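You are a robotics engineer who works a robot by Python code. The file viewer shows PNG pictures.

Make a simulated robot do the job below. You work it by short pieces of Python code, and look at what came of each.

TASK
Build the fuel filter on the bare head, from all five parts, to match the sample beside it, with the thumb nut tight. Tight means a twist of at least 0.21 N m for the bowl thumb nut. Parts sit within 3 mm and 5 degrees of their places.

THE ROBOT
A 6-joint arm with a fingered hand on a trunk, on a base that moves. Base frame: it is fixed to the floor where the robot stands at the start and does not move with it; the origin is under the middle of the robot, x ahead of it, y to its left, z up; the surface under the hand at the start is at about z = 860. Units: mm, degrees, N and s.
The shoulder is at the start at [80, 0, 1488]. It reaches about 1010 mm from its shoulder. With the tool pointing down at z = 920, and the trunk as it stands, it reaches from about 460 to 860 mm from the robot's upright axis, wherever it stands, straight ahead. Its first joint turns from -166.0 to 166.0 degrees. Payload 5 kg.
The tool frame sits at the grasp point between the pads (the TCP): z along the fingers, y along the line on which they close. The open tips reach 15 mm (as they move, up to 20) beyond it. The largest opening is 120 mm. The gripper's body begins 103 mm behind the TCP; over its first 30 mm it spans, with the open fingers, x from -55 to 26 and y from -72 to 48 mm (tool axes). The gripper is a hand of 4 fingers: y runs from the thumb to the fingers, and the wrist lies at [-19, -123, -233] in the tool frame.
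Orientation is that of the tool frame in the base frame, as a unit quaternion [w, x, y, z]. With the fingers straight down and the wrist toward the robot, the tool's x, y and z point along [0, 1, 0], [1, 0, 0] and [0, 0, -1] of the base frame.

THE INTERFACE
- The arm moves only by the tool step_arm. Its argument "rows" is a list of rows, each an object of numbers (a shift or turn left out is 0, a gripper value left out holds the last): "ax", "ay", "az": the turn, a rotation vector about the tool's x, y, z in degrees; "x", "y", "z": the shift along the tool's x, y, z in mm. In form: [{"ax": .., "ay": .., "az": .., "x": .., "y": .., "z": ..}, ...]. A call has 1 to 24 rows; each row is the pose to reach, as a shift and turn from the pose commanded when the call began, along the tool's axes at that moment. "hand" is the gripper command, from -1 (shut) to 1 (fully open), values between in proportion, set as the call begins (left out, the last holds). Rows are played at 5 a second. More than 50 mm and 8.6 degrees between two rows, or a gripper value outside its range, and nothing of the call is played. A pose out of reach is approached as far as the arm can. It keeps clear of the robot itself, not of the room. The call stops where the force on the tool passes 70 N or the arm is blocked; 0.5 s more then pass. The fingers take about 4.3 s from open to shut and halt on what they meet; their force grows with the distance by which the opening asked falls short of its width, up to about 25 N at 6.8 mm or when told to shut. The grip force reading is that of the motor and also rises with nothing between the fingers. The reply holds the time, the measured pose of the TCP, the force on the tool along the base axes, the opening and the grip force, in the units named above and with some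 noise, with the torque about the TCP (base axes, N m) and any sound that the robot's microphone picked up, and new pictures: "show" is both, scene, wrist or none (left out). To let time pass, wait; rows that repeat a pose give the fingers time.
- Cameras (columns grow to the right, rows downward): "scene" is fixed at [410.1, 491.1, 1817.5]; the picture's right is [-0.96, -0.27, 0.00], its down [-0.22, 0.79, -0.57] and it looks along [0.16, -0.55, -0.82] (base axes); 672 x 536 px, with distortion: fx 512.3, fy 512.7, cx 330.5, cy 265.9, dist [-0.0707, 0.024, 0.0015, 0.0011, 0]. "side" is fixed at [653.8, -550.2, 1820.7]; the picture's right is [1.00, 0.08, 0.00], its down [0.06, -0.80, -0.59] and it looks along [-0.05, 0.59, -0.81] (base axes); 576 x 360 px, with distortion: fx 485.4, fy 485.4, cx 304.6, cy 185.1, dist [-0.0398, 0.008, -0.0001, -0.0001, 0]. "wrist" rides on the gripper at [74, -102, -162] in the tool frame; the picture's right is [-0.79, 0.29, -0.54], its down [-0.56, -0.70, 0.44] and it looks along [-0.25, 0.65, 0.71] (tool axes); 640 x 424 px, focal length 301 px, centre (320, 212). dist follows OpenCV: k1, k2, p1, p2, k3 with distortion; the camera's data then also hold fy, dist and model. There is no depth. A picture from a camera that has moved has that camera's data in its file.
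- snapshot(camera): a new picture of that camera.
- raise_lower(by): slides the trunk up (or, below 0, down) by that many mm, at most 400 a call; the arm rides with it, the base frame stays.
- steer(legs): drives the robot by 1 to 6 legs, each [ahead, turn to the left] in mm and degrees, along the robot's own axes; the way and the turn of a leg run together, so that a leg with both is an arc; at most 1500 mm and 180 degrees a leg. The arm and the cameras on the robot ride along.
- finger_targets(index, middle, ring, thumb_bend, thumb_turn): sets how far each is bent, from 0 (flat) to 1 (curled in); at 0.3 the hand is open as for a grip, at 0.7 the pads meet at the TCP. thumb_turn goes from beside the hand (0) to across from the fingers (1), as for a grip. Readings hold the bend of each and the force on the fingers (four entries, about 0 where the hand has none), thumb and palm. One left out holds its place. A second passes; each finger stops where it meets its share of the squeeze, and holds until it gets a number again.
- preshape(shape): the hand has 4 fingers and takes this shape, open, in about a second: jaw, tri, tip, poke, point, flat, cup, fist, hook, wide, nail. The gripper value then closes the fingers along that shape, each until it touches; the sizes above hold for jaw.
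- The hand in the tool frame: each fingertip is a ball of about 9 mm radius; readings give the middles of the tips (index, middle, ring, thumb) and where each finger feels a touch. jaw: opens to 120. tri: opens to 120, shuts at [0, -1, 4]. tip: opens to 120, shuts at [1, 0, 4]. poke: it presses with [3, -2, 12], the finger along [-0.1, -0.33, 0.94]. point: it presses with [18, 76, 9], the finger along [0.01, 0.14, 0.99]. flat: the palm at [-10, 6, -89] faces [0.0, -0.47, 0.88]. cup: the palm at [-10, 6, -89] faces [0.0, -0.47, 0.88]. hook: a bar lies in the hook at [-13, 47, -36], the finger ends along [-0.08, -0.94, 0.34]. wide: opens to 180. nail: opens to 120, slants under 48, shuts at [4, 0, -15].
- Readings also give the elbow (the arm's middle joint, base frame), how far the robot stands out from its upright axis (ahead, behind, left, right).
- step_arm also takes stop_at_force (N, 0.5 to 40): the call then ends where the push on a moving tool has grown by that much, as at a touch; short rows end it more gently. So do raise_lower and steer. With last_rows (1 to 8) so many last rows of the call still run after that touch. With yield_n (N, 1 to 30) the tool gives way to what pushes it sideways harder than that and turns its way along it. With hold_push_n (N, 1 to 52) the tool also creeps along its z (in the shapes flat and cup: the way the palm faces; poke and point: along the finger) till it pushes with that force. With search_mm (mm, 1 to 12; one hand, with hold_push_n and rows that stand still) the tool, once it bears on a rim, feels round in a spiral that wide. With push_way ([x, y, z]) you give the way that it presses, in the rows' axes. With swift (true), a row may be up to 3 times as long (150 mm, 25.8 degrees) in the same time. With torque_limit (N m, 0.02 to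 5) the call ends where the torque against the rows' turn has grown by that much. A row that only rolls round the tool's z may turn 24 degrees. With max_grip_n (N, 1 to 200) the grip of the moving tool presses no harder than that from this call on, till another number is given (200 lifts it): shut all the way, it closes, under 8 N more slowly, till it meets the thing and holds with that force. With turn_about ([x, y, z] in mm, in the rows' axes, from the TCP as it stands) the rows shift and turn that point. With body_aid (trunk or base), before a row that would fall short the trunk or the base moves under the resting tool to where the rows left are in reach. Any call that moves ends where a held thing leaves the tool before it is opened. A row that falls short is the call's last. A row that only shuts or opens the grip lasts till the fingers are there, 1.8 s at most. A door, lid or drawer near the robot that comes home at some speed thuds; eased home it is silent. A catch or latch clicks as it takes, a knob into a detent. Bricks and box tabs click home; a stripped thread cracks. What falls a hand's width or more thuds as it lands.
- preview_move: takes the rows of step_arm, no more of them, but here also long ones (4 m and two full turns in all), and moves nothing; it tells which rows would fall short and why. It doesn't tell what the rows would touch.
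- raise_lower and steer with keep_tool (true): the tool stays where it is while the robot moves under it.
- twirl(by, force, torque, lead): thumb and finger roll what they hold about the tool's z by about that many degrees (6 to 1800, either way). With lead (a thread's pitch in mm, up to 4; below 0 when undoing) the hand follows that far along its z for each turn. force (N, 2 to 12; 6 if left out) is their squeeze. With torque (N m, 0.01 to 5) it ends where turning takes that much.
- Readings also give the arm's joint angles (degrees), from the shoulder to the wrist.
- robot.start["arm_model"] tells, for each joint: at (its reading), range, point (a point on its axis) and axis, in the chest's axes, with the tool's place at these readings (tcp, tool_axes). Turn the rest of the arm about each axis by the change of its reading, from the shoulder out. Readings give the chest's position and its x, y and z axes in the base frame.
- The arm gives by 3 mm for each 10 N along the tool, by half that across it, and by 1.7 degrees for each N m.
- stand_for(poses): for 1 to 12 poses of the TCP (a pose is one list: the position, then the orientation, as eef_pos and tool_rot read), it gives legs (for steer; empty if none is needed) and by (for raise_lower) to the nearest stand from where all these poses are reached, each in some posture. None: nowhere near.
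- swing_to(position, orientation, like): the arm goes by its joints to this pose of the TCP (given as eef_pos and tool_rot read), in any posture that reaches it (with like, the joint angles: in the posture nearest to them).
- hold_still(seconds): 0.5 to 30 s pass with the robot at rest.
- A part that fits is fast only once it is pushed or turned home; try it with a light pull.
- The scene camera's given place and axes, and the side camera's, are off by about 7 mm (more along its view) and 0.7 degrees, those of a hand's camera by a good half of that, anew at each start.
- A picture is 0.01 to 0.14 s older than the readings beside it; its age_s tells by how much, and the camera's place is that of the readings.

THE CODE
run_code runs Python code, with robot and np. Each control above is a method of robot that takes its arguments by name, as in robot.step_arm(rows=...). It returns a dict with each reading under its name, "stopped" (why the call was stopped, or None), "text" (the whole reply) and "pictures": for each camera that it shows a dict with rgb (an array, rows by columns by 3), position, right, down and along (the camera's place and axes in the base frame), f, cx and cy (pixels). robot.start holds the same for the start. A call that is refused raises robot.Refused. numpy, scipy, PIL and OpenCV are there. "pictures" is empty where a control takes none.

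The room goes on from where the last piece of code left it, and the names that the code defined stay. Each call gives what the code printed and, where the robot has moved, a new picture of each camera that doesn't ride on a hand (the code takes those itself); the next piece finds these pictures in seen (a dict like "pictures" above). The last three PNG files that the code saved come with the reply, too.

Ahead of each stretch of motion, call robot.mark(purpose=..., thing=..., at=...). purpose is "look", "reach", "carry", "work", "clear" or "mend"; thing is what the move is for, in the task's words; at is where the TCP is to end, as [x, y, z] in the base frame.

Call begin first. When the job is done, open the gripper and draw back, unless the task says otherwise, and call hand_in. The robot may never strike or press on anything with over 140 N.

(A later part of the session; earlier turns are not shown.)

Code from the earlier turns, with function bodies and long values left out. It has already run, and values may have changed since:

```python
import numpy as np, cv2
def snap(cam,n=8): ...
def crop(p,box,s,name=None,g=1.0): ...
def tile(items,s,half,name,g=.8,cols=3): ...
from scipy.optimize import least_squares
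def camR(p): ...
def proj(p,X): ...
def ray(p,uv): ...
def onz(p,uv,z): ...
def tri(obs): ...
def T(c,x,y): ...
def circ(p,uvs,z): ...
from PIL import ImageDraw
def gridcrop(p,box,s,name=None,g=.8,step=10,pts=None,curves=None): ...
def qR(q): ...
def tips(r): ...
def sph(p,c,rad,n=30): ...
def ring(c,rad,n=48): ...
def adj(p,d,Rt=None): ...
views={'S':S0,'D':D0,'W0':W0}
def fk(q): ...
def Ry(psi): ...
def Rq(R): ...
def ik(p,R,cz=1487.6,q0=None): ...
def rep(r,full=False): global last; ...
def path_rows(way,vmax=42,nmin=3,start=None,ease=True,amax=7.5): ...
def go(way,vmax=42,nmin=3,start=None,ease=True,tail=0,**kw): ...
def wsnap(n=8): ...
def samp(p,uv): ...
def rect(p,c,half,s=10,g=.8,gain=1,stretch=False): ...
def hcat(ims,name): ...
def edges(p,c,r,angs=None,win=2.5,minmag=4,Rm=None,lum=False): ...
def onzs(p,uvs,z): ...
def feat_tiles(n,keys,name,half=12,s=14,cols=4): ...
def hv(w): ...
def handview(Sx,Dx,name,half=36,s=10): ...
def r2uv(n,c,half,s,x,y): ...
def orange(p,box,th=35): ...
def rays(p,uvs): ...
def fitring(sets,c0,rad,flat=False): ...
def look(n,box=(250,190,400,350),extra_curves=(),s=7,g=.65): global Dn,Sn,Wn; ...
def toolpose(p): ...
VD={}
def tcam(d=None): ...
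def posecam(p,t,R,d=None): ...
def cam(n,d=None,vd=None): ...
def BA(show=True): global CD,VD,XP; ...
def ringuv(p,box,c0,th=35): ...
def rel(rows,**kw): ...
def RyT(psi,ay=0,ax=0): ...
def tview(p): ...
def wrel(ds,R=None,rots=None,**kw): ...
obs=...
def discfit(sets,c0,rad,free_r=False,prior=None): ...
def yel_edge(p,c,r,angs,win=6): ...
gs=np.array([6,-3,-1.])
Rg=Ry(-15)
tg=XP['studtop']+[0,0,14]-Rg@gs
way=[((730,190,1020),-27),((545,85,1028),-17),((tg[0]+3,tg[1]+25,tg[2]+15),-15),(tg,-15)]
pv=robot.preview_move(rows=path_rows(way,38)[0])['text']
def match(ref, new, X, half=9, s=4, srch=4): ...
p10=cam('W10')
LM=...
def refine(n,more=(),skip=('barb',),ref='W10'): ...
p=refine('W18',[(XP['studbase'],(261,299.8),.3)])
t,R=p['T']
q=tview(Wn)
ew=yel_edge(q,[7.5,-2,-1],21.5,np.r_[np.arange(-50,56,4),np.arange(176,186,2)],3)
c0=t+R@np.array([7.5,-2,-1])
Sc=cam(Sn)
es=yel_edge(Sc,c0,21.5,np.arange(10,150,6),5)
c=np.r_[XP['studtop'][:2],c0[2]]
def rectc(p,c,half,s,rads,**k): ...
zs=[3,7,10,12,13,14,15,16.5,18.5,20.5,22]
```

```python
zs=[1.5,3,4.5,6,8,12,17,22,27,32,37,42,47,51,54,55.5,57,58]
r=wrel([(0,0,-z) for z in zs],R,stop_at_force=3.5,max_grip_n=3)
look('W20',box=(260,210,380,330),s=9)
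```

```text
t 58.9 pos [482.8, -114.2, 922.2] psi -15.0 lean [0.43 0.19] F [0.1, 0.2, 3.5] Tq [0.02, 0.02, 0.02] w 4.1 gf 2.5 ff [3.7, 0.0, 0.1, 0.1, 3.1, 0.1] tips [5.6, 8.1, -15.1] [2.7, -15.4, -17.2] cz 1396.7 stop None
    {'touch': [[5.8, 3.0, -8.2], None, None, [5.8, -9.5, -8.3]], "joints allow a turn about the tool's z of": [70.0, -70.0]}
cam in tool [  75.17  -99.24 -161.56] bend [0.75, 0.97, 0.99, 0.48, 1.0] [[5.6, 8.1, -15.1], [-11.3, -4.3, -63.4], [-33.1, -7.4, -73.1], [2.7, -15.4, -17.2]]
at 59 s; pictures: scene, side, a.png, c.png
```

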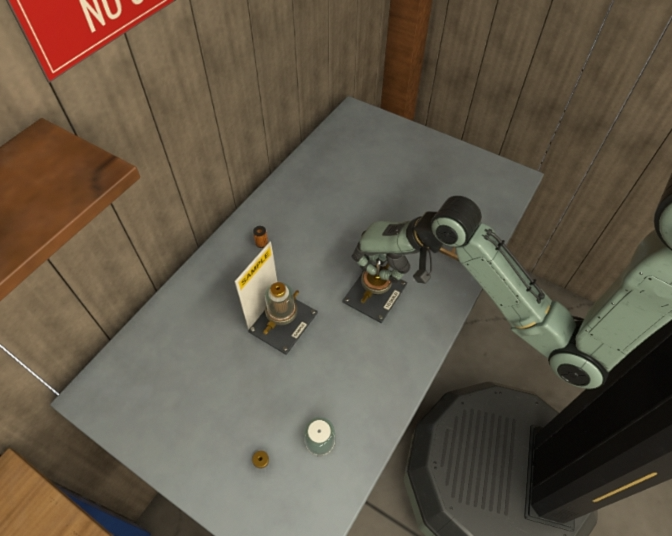

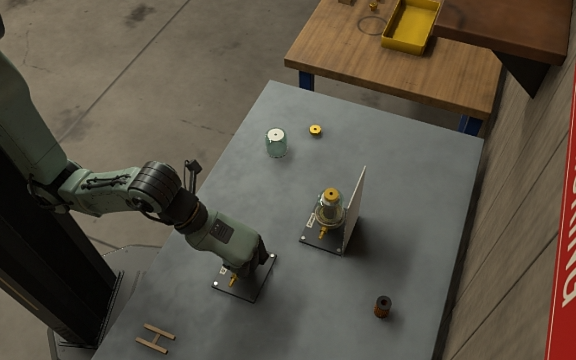

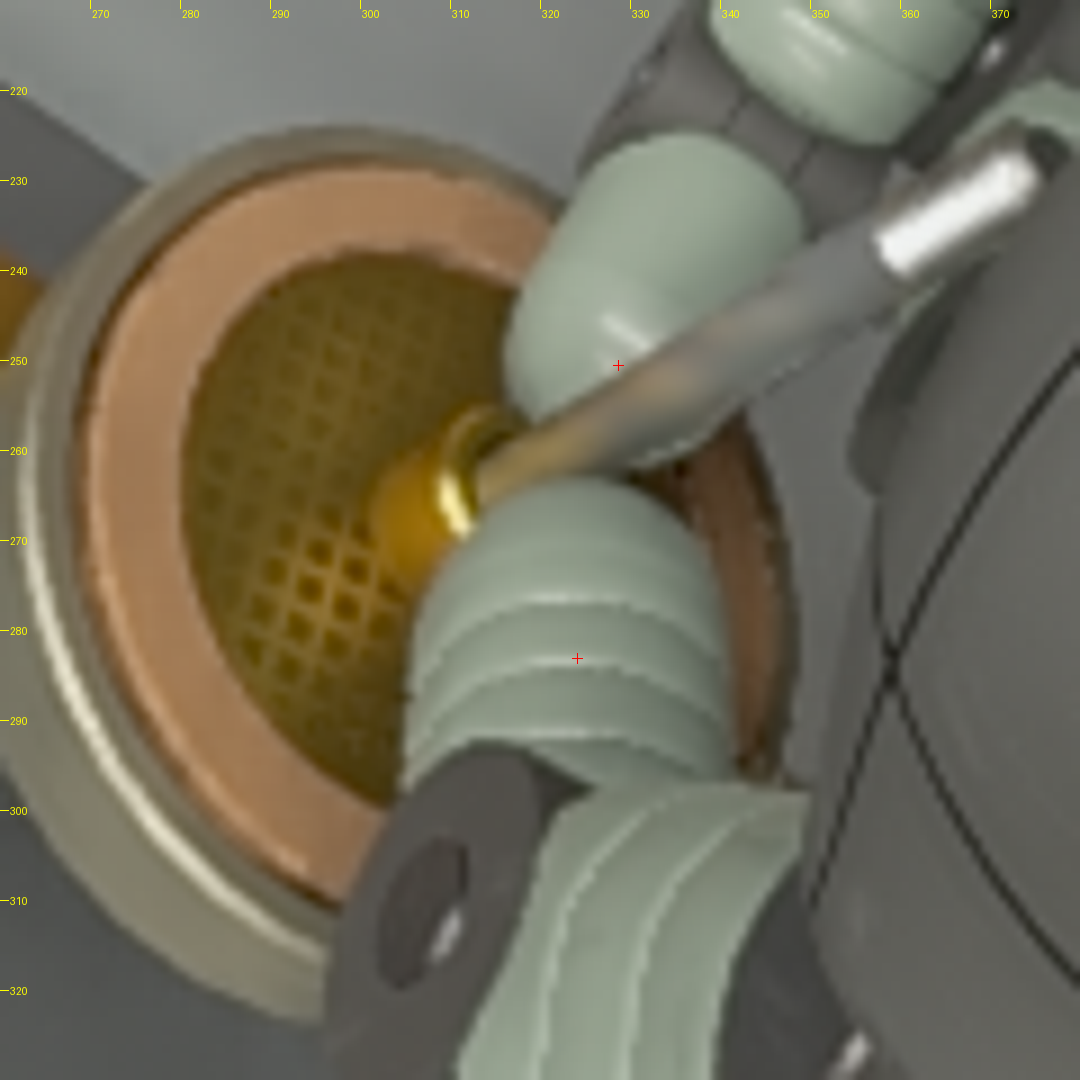

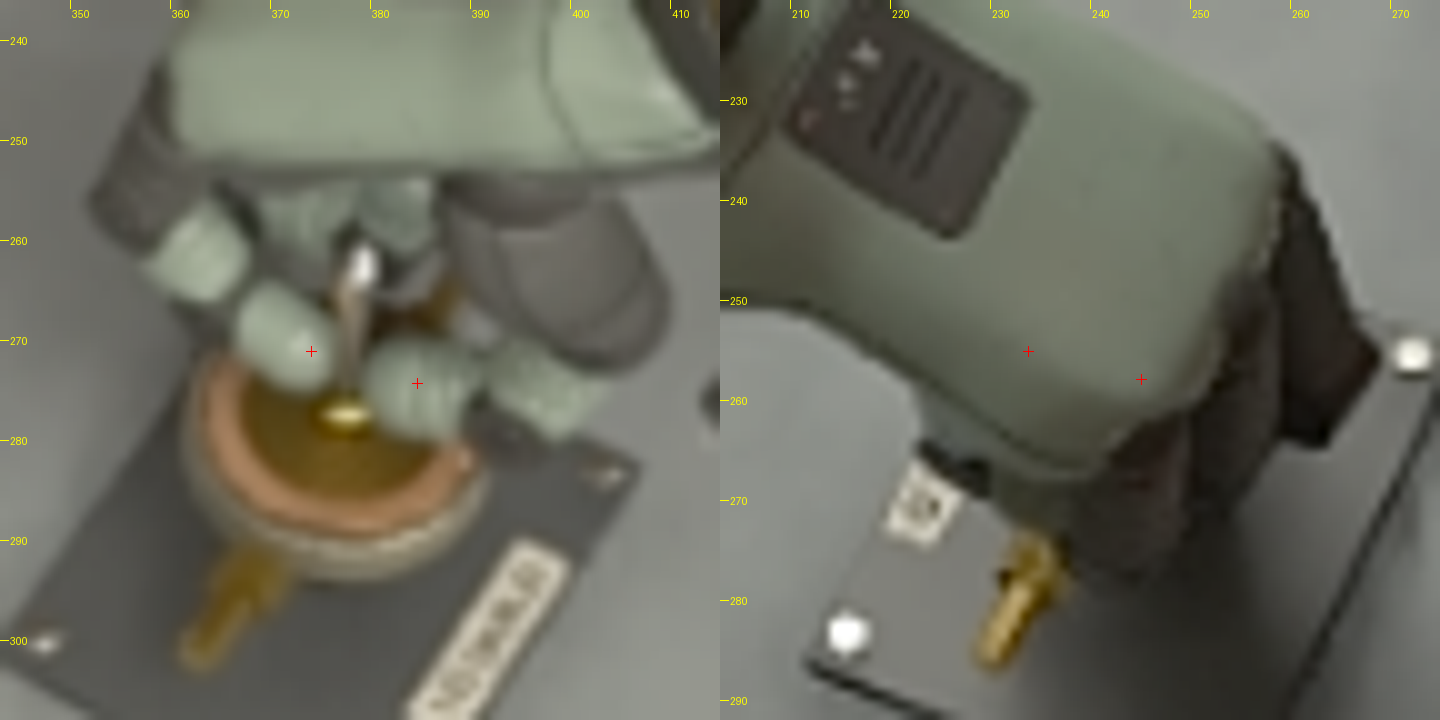

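```python
robot.mark(purpose='clear',thing='screen',at=[484,-113,1015])
r=rel([(0,0,-.5),(0,0,-1.2)],hand=hv(22))
r=wrel([(-1,1,5),(-2,1,18),(-2,1,42),(-2,1,72),(-2,1,93)],R)
look('W21',box=(200,230,330,360),s=8)
p=refine('W21'); c=XP['studbase']+[0,0,3]
hcat([rectc(p,c,36,7,[21.7,29]),rectc(cam(Sn),c,36,7,[21.7,29]),rectc(cam(Dn),c,36,7,[21.7,29])],'b.png')
```

```text
t 60.4 pos [482.7, -114.1, 921.7] psi -15.0 lean [0.27 0.21] F [0.5, -0.4, -0.3] Tq [0.02, -0.01, 0.02] w 22.1 gf 0.1 ff [0.0, 0.0, 0.0, 0.0, 0.0, 0.0] tips [4.6, 20.3, -13.8] [3.6, -22.3, -16.8] cz 1396.6 stop None
    {"joints allow a turn about the tool's z of": [70.0, -70.0]}
t 61.9 pos [481.5, -111.5, 1015.1] psi -15.0 lean [0. 0.] F [0.1, -0.1, 0.0] Tq [0.0, -0.03, 0.01] w 22.1 gf 0.1 ff [0.1, 0.0, 0.0, 0.0, 0.0, 0.1] tips [4.6, 20.3, -13.8] [3.6, -22.3, -16.8] cz 1396.6 stop None
    {"joints allow a turn about the tool's z of": [40.0, -40.0]}
cam in tool [  73.54 -100.17 -161.9 ] bend [0.72, 0.93, 0.95, 0.48, 1.0] [[4.6, 20.3, -13.8], [-11.6, -4.6, -56.2], [-33.0, -9.0, -66.1], [3.6, -22.3, -16.8]]
b++ 0.97 [-0.05  0.41]; b-+ 0.98 [0.02 0.62]; b-- 0.96 [0.08 0.46]; sb-- 0.95 [-0.02  0.59]; lab 0.98 [0.14 0.57]; slab 0.98 [-0.05  0.54]; sb-+ 0.97 [-0.09  0.5 ]; snut 0.99 [0.12 0.63]; 
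corr [ 0.25  0.22  0.14 -0.01 -0.06 -0.01] res [ 0.06  0.06  0.03 -0.04  0.01  0.05 -0.   -0.11 -0.07 -0.03  0.02 -0.03  0.05  0.04 -0.1  -0.03]
at 62 s; pictures: scene, side, a.png, c.png, b.png
```

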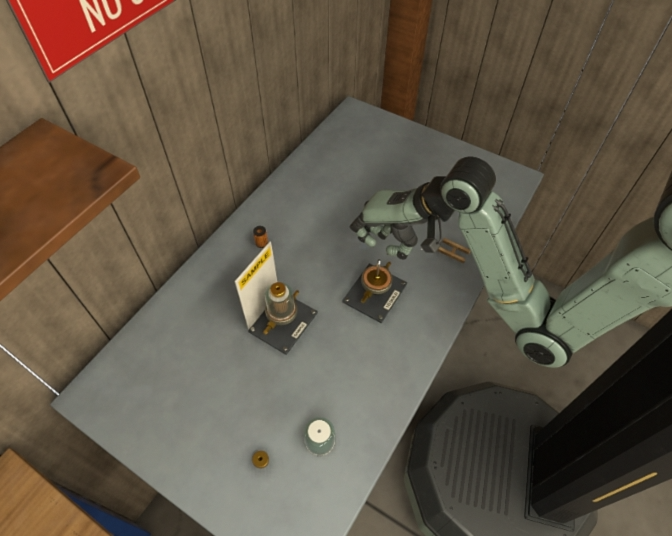

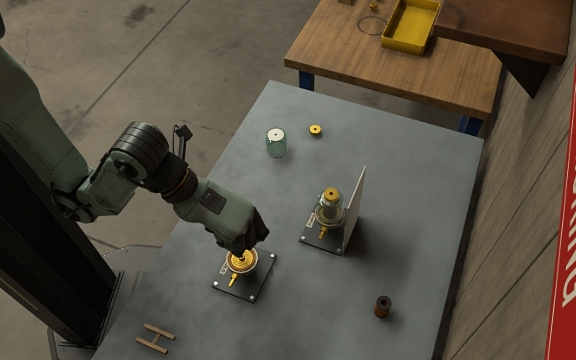

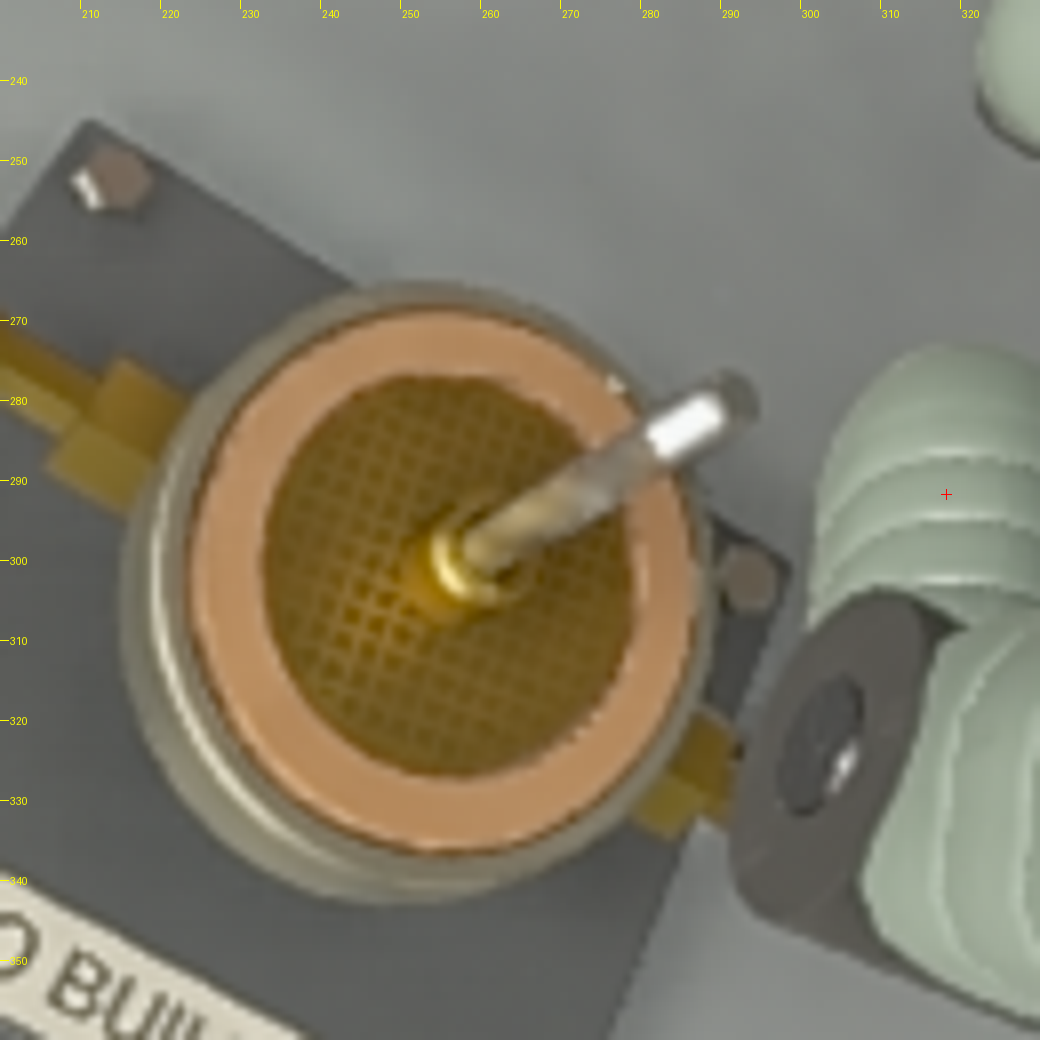

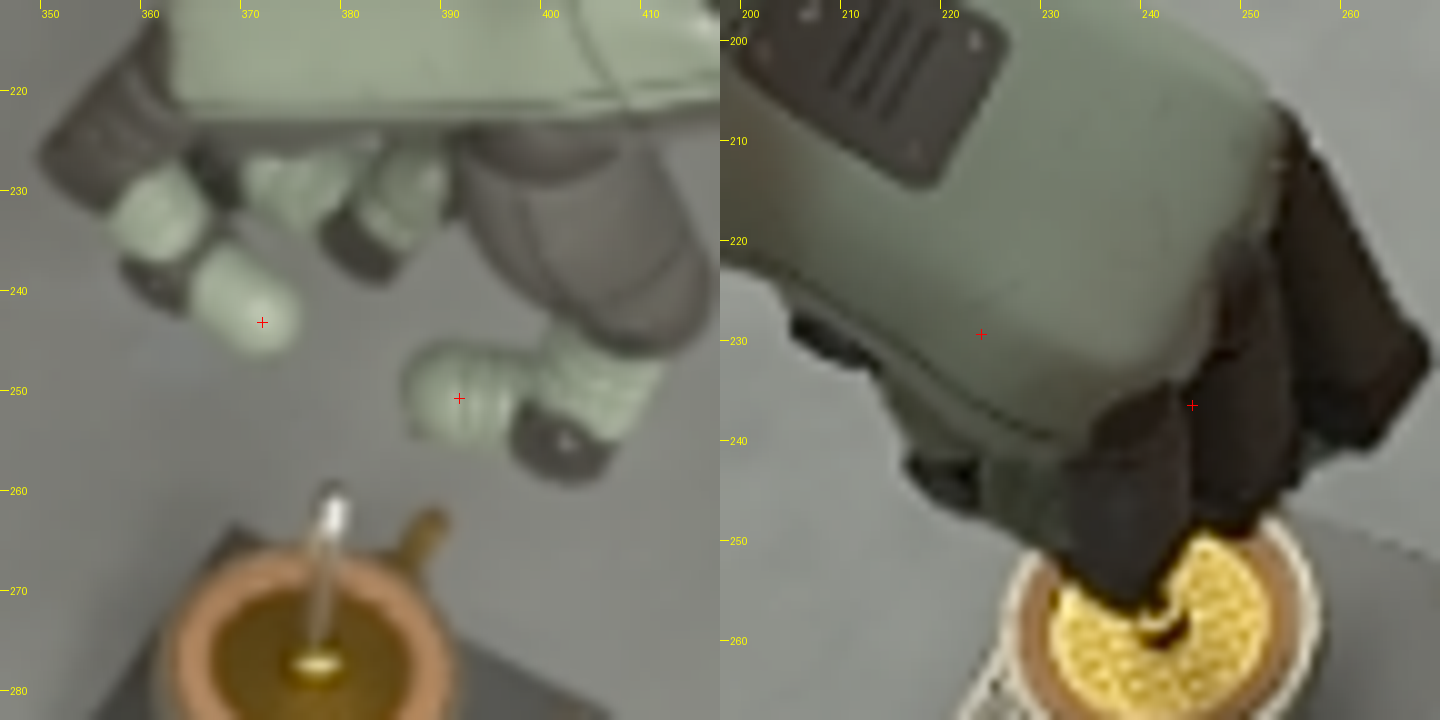

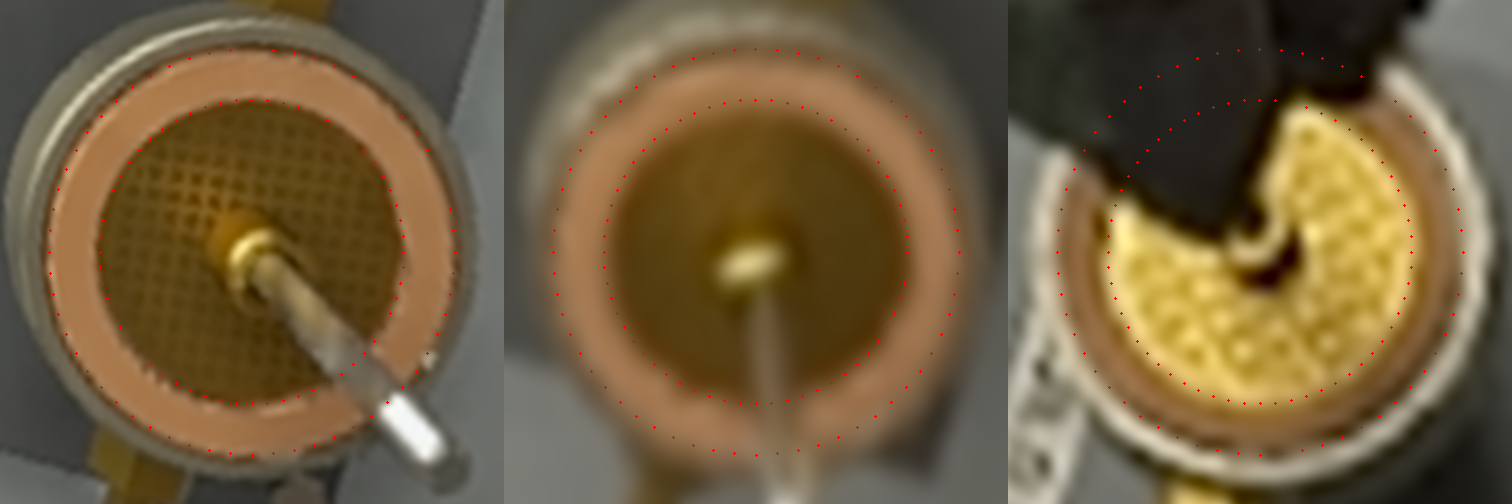

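```python
for z in (929,931.5,934): print(z,proj(p,np.r_[XP['studbase'][:2],z]))
hcat([rectc(p,np.r_[XP['studbase'][:2],931.5],12,30,[5.8]),rectc(p,np.r_[XP['studbase'][:2],987.1],12,30,[2.5])],'b.png')
robot.mark(purpose='reach',thing='filter element',at=[775,-170,898])
r=rep(robot.preshape(shape='tri')); print(r['fingertips'])
way=[((610,-172,1012),8),((750,-172,975),15),((774.8,-170.3,940),15)]
pv=robot.preview_move(rows=path_rows(way,34)[0])['text']; print(pv)
if pv.startswith('every row'):
    r=go(way,34,hand=hv(48),max_grip_n=8)
    look('W22',box=(240,200,380,350),s=7,extra_curves=[ring(XP['eltop'],15),ring(np.r_[XP['eltop'][:2],860],15)])
```

```text
929 [[259.72 299.03]]
931.5 [[260.88 298.32]]
934 [[262.05 297.61]]
t 62.8 pos [481.5, -111.6, 1014.8] psi -15.0 lean [0.09 0.07] F [0.6, 0.7, -1.0] Tq [0.01, 0.0, 0.01] w 114.5 gf 0.1 ff [0.1, 0.1, 0.1, 0.0, 0.0, 0.0] tips [10.5, 64.1, 6.1] [0.8, -69.0, 3.6] cz 1396.6 stop None
[[10.5, 64.1, 6.1], [-12.1, 63.0, 4.4], [-33.0, -9.0, -66.1], [0.8, -69.0, 3.6]]
every row is in reach
fingertips at the last pose, as now bent (base frame): [[835.0, -144.0, 934.0], [839.0, -166.0, 935.0], [775.0, -205.0, 1006.0], [708.0, -187.0, 937.0]]
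t 65.6 pos [777.3, -170.0, 940.0] psi 15.1 lean [-0.23 -0.11] F [-0.1, 0.0, 1.4] Tq [-0.02, 0.0, 0.0] w 47.8 gf 0.0 ff [0.0, 0.0, 0.1, 0.1, 0.0, 0.1] tips [11.2, 32.8, 4.8] [-0.3, -33.8, 3.8] cz 1396.9 stop None
    {"joints allow a turn about the tool's z of": [120.0, -40.0]}
cam in tool [  72.15 -102.28 -161.51] bend [0.54, 0.54, 0.95, 0.54, 1.0] [[11.2, 32.8, 4.8], [-11.6, 32.8, 5.2], [-33.0, -9.0, -66.1], [-0.3, -33.8, 3.8]]
at 66 s; pictures: scene, side, b.png, a.png, c.png
```

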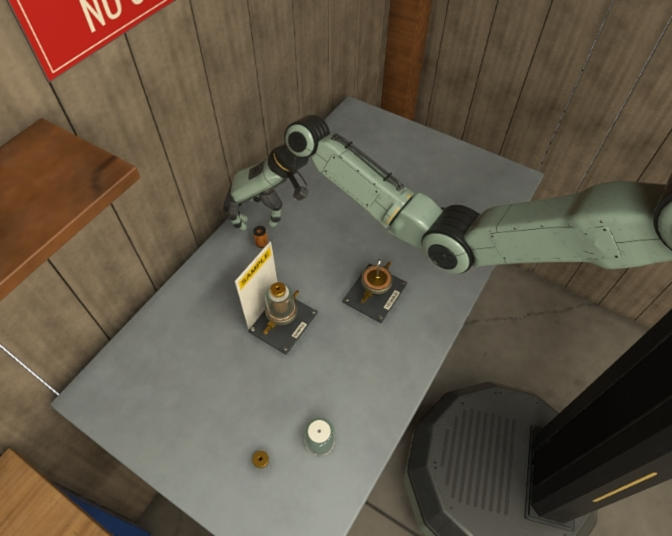

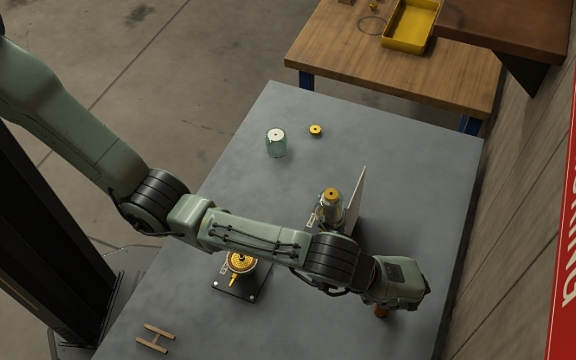

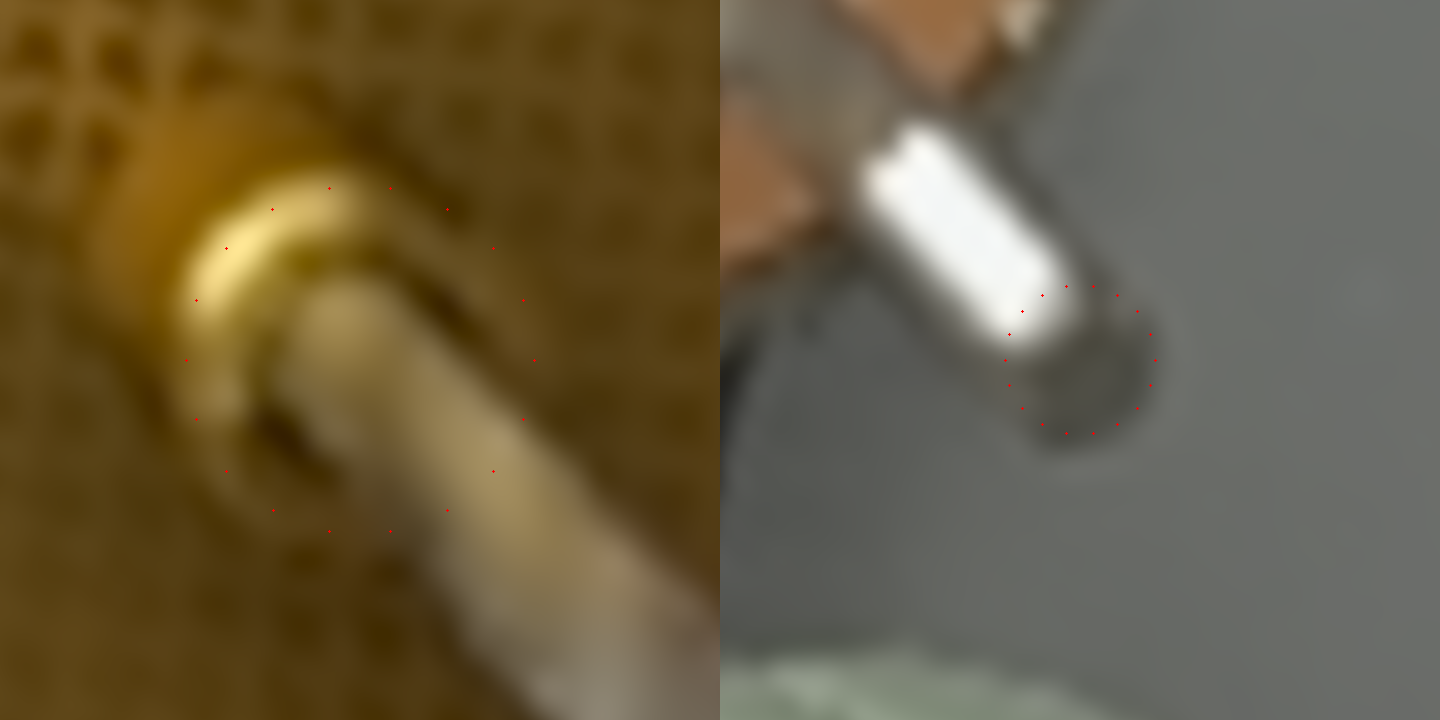

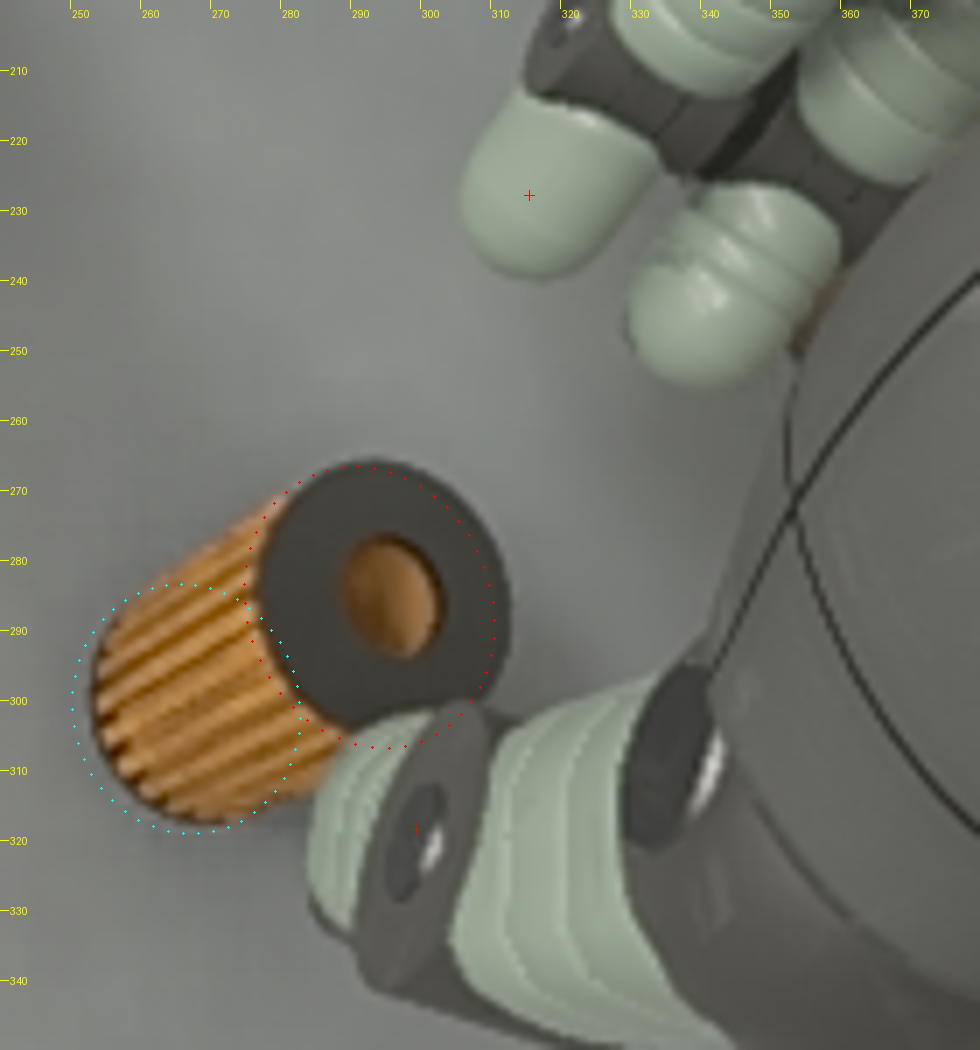

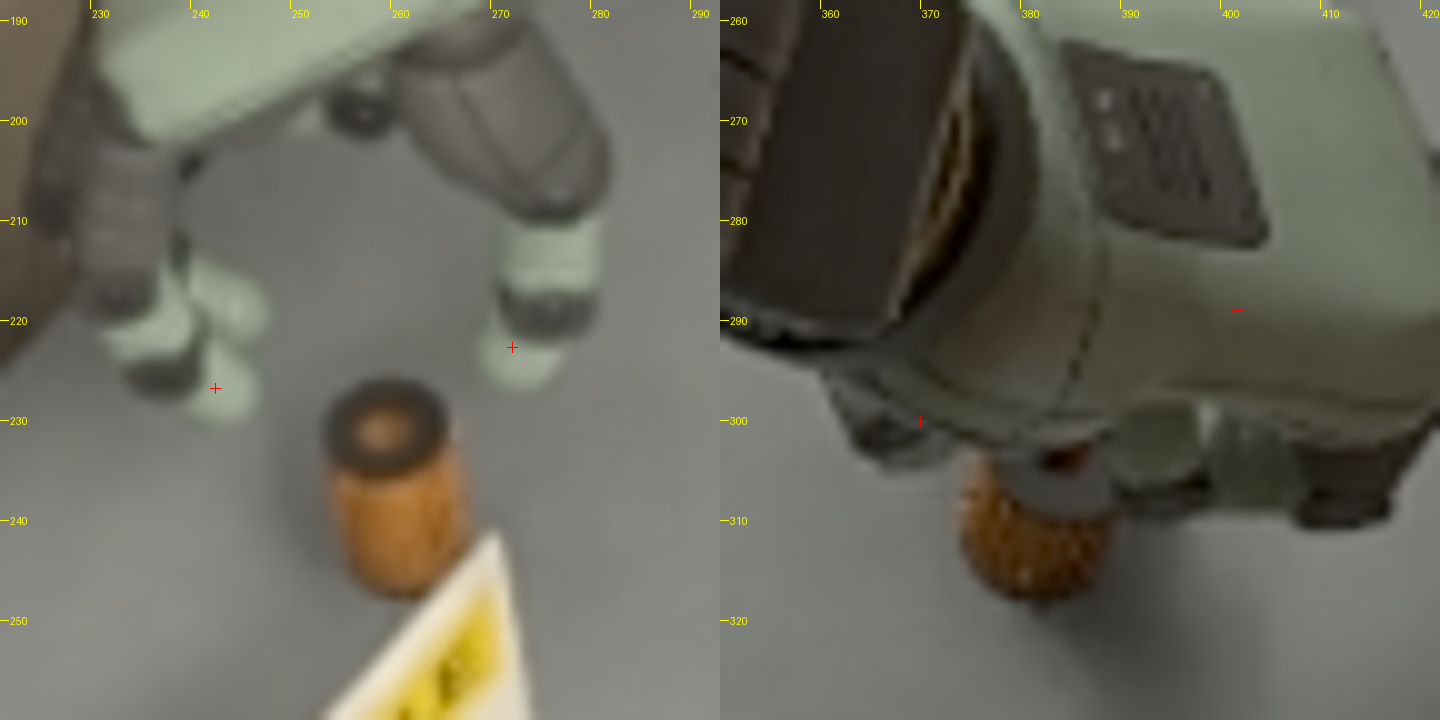

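```python
obs+=[('W22','eltop',(295.5,285.2),.3),('W21','studtop',tuple(proj(cam('W21'),XP['studtop']+[0,-.3,0])[0]),.3),('W21','b++',(215.1,252.2),.5)]
BA(['eltop','studtop','bowltop','nuttop'])
p=cam('W22'); t,R=p['T']
e=edges(p,XP['eltop'],15,angs=np.arange(-120,160,6),lum=True); print('top',circ(p,e,XP['eltop'][2]))
e=edges(p,XP['eltop'],6.5,angs=np.arange(0,360,12),win=1.5); print('bore',circ(p,e,XP['eltop'][2]))
e=edges(p,np.r_[XP['eltop'][:2],860],15,angs=np.arange(90,230,6),win=1.5,lum=True); print('bottom',np.linalg.norm(onzs(p,e,860)[:,:2]-XP['eltop'][:2],axis=1))
h=R.T@(XP['eltop']-t); d=h-np.array([0,1,-7]); print(h,d)
r=rel([(d[0]*a,d[1]*a,d[2]*b) for a,b in [(.5,.17),(1,.48),(1,.78),(1,.94),(1,1)]],hand=hv(42))
r=rel([(0,0,0)],hand=-1,max_grip_n=8); print(r['fingertips'])
look('W23',box=(250,210,380,340),s=8)
if r['finger forces'][4]>2 and 22<r['grip_width']<34:
    robot.mark(purpose='carry',thing='filter element',at=[482,-105,961])
    r=rep(robot.raise_lower(by=85))
    look('W24',box=(250,210,380,340),s=8)
```

```text
[[-0.38 10.   13.41 -0.06 -0.33  0.02]
 [ 2.06  1.63 -0.24 -0.65  0.19  0.48]
 [-0.99 -2.51 -0.01 -0.17  0.14  0.28]] sd [0.66 0.72 0.88 0.13 0.1  0.1 ]
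bowltop [510.09 239.35 918.82] [0.91 1.04 1.79]
eltop [ 775.58 -170.61  907.42] [0.82 0.61 0.89]
nuttop [603.5  304.83 875.55] [0.98 1.04 1.89]
studtop [ 483.29 -105.72  986.55] [0.72 0.77 1.17]
rms 0.5063475330385516 [('D', 'studtop', array([ 0.3, -1.5]))]
top [ 775.76 -170.53   15.21]
bore [ 775.48 -170.67    5.91]
bottom [15.   14.91 15.   14.57 14.83 14.56 14.3  14.48 14.48 14.3  14.65 14.57 14.31 14.58 14.49 14.33 14.59 14.51 14.35 14.68 14.76 14.68 14.76 14.76]
[ 0.28 -1.12 32.07] [ 0.28 -2.12 39.07]
t 66.9 pos [772.8, -171.3, 901.4] psi 15.0 lean [-0.14 -0.18] F [0.2, 0.9, -0.3] Tq [-0.01, 0.06, -0.03] w 41.2 gf 0.1 ff [0.0, 0.1, 0.0, 0.0, 0.0, 0.0] tips [11.2, 30.1, 5.2] [-0.1, -30.9, 3.3] cz 1396.9 stop None
    {"joints allow a turn about the tool's z of": [110.0, -40.0]}
t 68.6 pos [772.8, -171.3, 901.6] psi 15.0 lean [-0.14 -0.18] F [0.2, -0.3, 0.2] Tq [0.01, -0.01, 0.02] w 21.7 gf 6.2 ff [3.1, 2.4, 0.1, 0.0, 5.2, 0.0] tips [10.5, 20.8, 5.1] [-0.3, -21.7, 3.6] cz 1396.9 stop None
    {'mean force': [0.11, 0.23, 0.36], 'touch': [[8.8, 13.4, 5.1], [-6.9, 14.0, 4.8], None, [-1.3, -13.4, 4.6]], "joints allow a turn about the tool's z of": [110.0, -40.0]}
[[10.5, 20.8, 5.1], [-10.9, 19.1, 4.0], [-32.7, -8.2, -72.0], [-0.3, -21.7, 3.6]]
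cam in tool [  72.66 -100.03 -161.66] bend [0.62, 0.63, 0.99, 0.63, 1.0] [[10.5, 20.8, 5.1], [-10.9, 19.1, 4.0], [-32.7, -8.2, -72.0], [-0.3, -21.7, 3.6]]
at 69 s; pictures: scene, side, a.png, c.png
```

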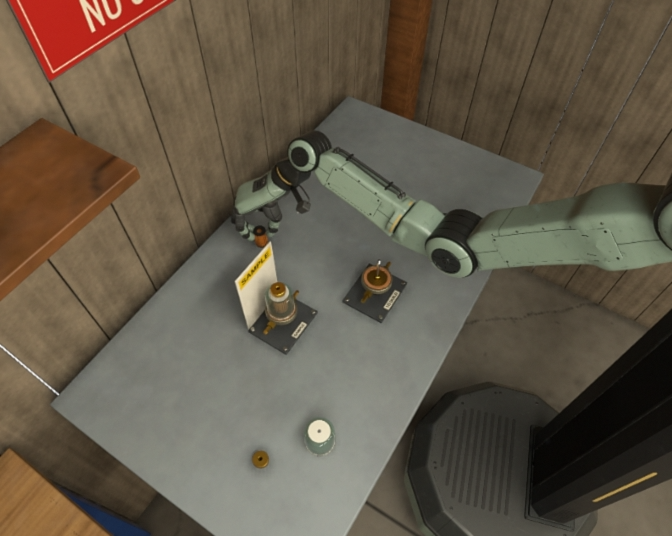

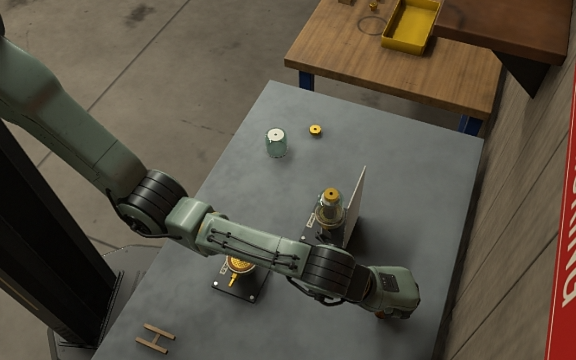

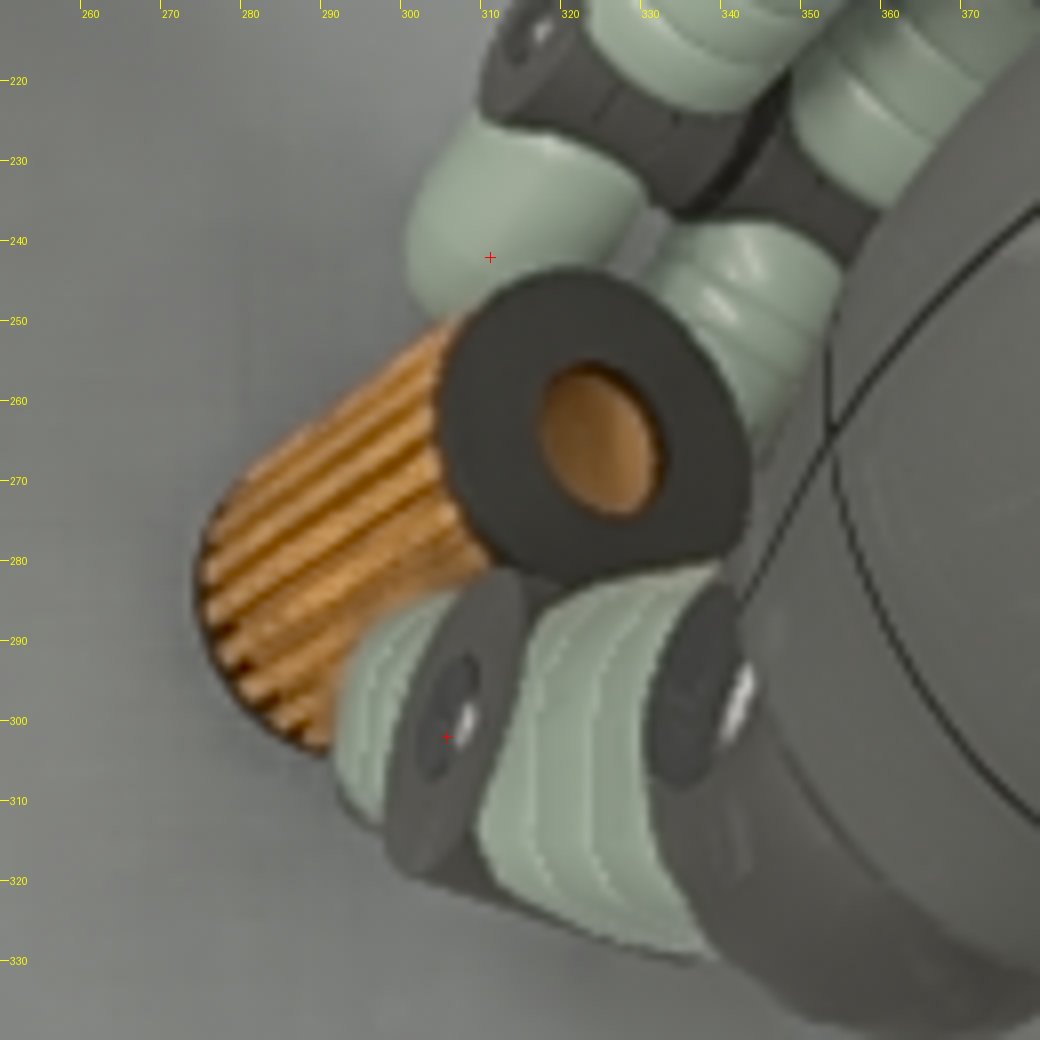

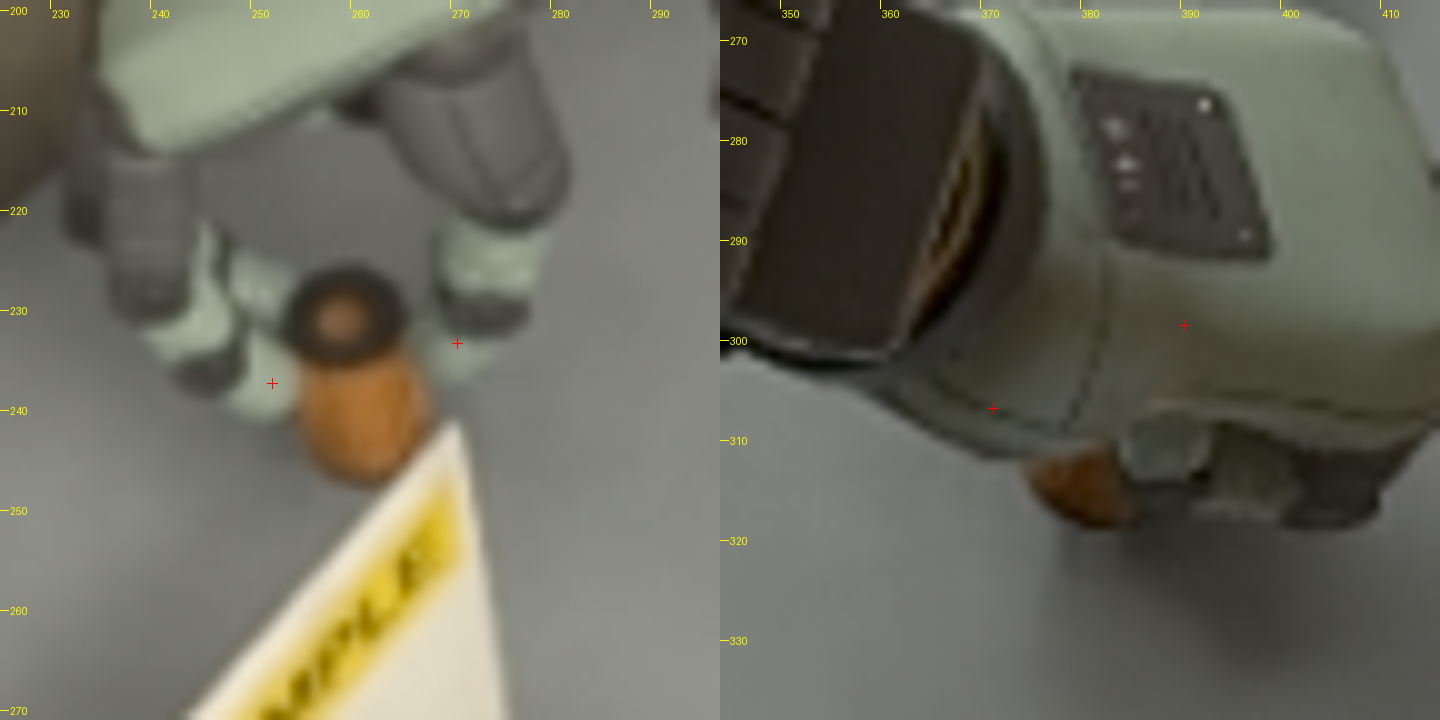

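```python
robot.mark(purpose='carry',thing='filter element',at=[483,-106,962])
r=rep(robot.raise_lower(by=85))
way=[((620,-178,1050),6),((520,-130,1056),-11),((483.2,-106,1042),-15)]
pv=robot.preview_move(rows=path_rows(way,36)[0])['text']; print(pv)
if pv.startswith('every row') and r['finger forces'][4]>2:
    r=go(way,36)
    look('W24',box=(220,220,360,350),s=8)
    p=refine('W24')
```

```text
t 70.2 pos [774.4, -172.5, 984.9] psi 15.0 lean [-0.14 -0.18] F [0.8, -0.2, 0.2] Tq [0.01, -0.01, 0.01] w 22.9 gf 7.8 ff [4.7, 2.8, 0.0, 0.0, 7.1, 0.1] tips [12.2, 20.3, 4.9] [0.4, -21.0, 3.9] cz 1482.1 stop None
    {'touch': [[8.8, 13.9, 3.3], [-6.5, 14.0, 4.8], None, [-1.1, -12.6, 3.2]]}
every row is in reach
fingertips at the last pose, as now bent (base frame): [[504.0, -99.0, 1038.0], [498.0, -122.0, 1039.0], [468.0, -136.0, 1120.0], [462.0, -100.0, 1039.0]]
t 72.8 pos [481.1, -105.5, 1042.4] psi -14.7 lean [0.09 0.07] F [-0.6, 0.2, -0.7] Tq [-0.01, 0.0, -0.04] w 22.2 gf 8.5 ff [4.9, 2.5, 0.1, 0.0, 6.9, 0.1] tips [12.2, 20.3, 4.9] [0.7, -21.1, 4.3] cz 1482.1 stop None
    {'touch': [[9.9, 13.7, 4.5], [-6.8, 13.7, 4.2], None, [0.3, -13.1, 3.9]], "joints allow a turn about the tool's z of": [60.0, -60.0]}
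cam in tool [  74.48 -101.47 -161.91] bend [0.62, 0.63, 1.0, 0.63, 1.0] [[12.2, 20.3, 4.9], [-11.5, 18.7, 3.6], [-32.8, -4.8, -77.9], [0.7, -21.1, 4.3]]
b++ 0.97 [-0.47  0.15]; b-+ 0.96 [-0.58  0.47]; b-- 0.96 [-0.33  0.36]; sb-- 0.94 [-0.59  0.11]; lab 0.95 [-0.38  0.46]; slab 0.98 [-0.61  0.19]; sb-+ 0.96 [-0.76  0.09]; snut 0.98 [-0.54 -0.  ]; 
corr [ 0.27 -0.23 -0.04 -0.05 -0.04 -0.05] res [ 0.02  0.09  0.05 -0.06 -0.01  0.01  0.07  0.06 -0.05 -0.07 -0.   -0.05  0.02  0.02 -0.02  0.  ]
at 73 s; pictures: scene, side, a.png, c.png
```

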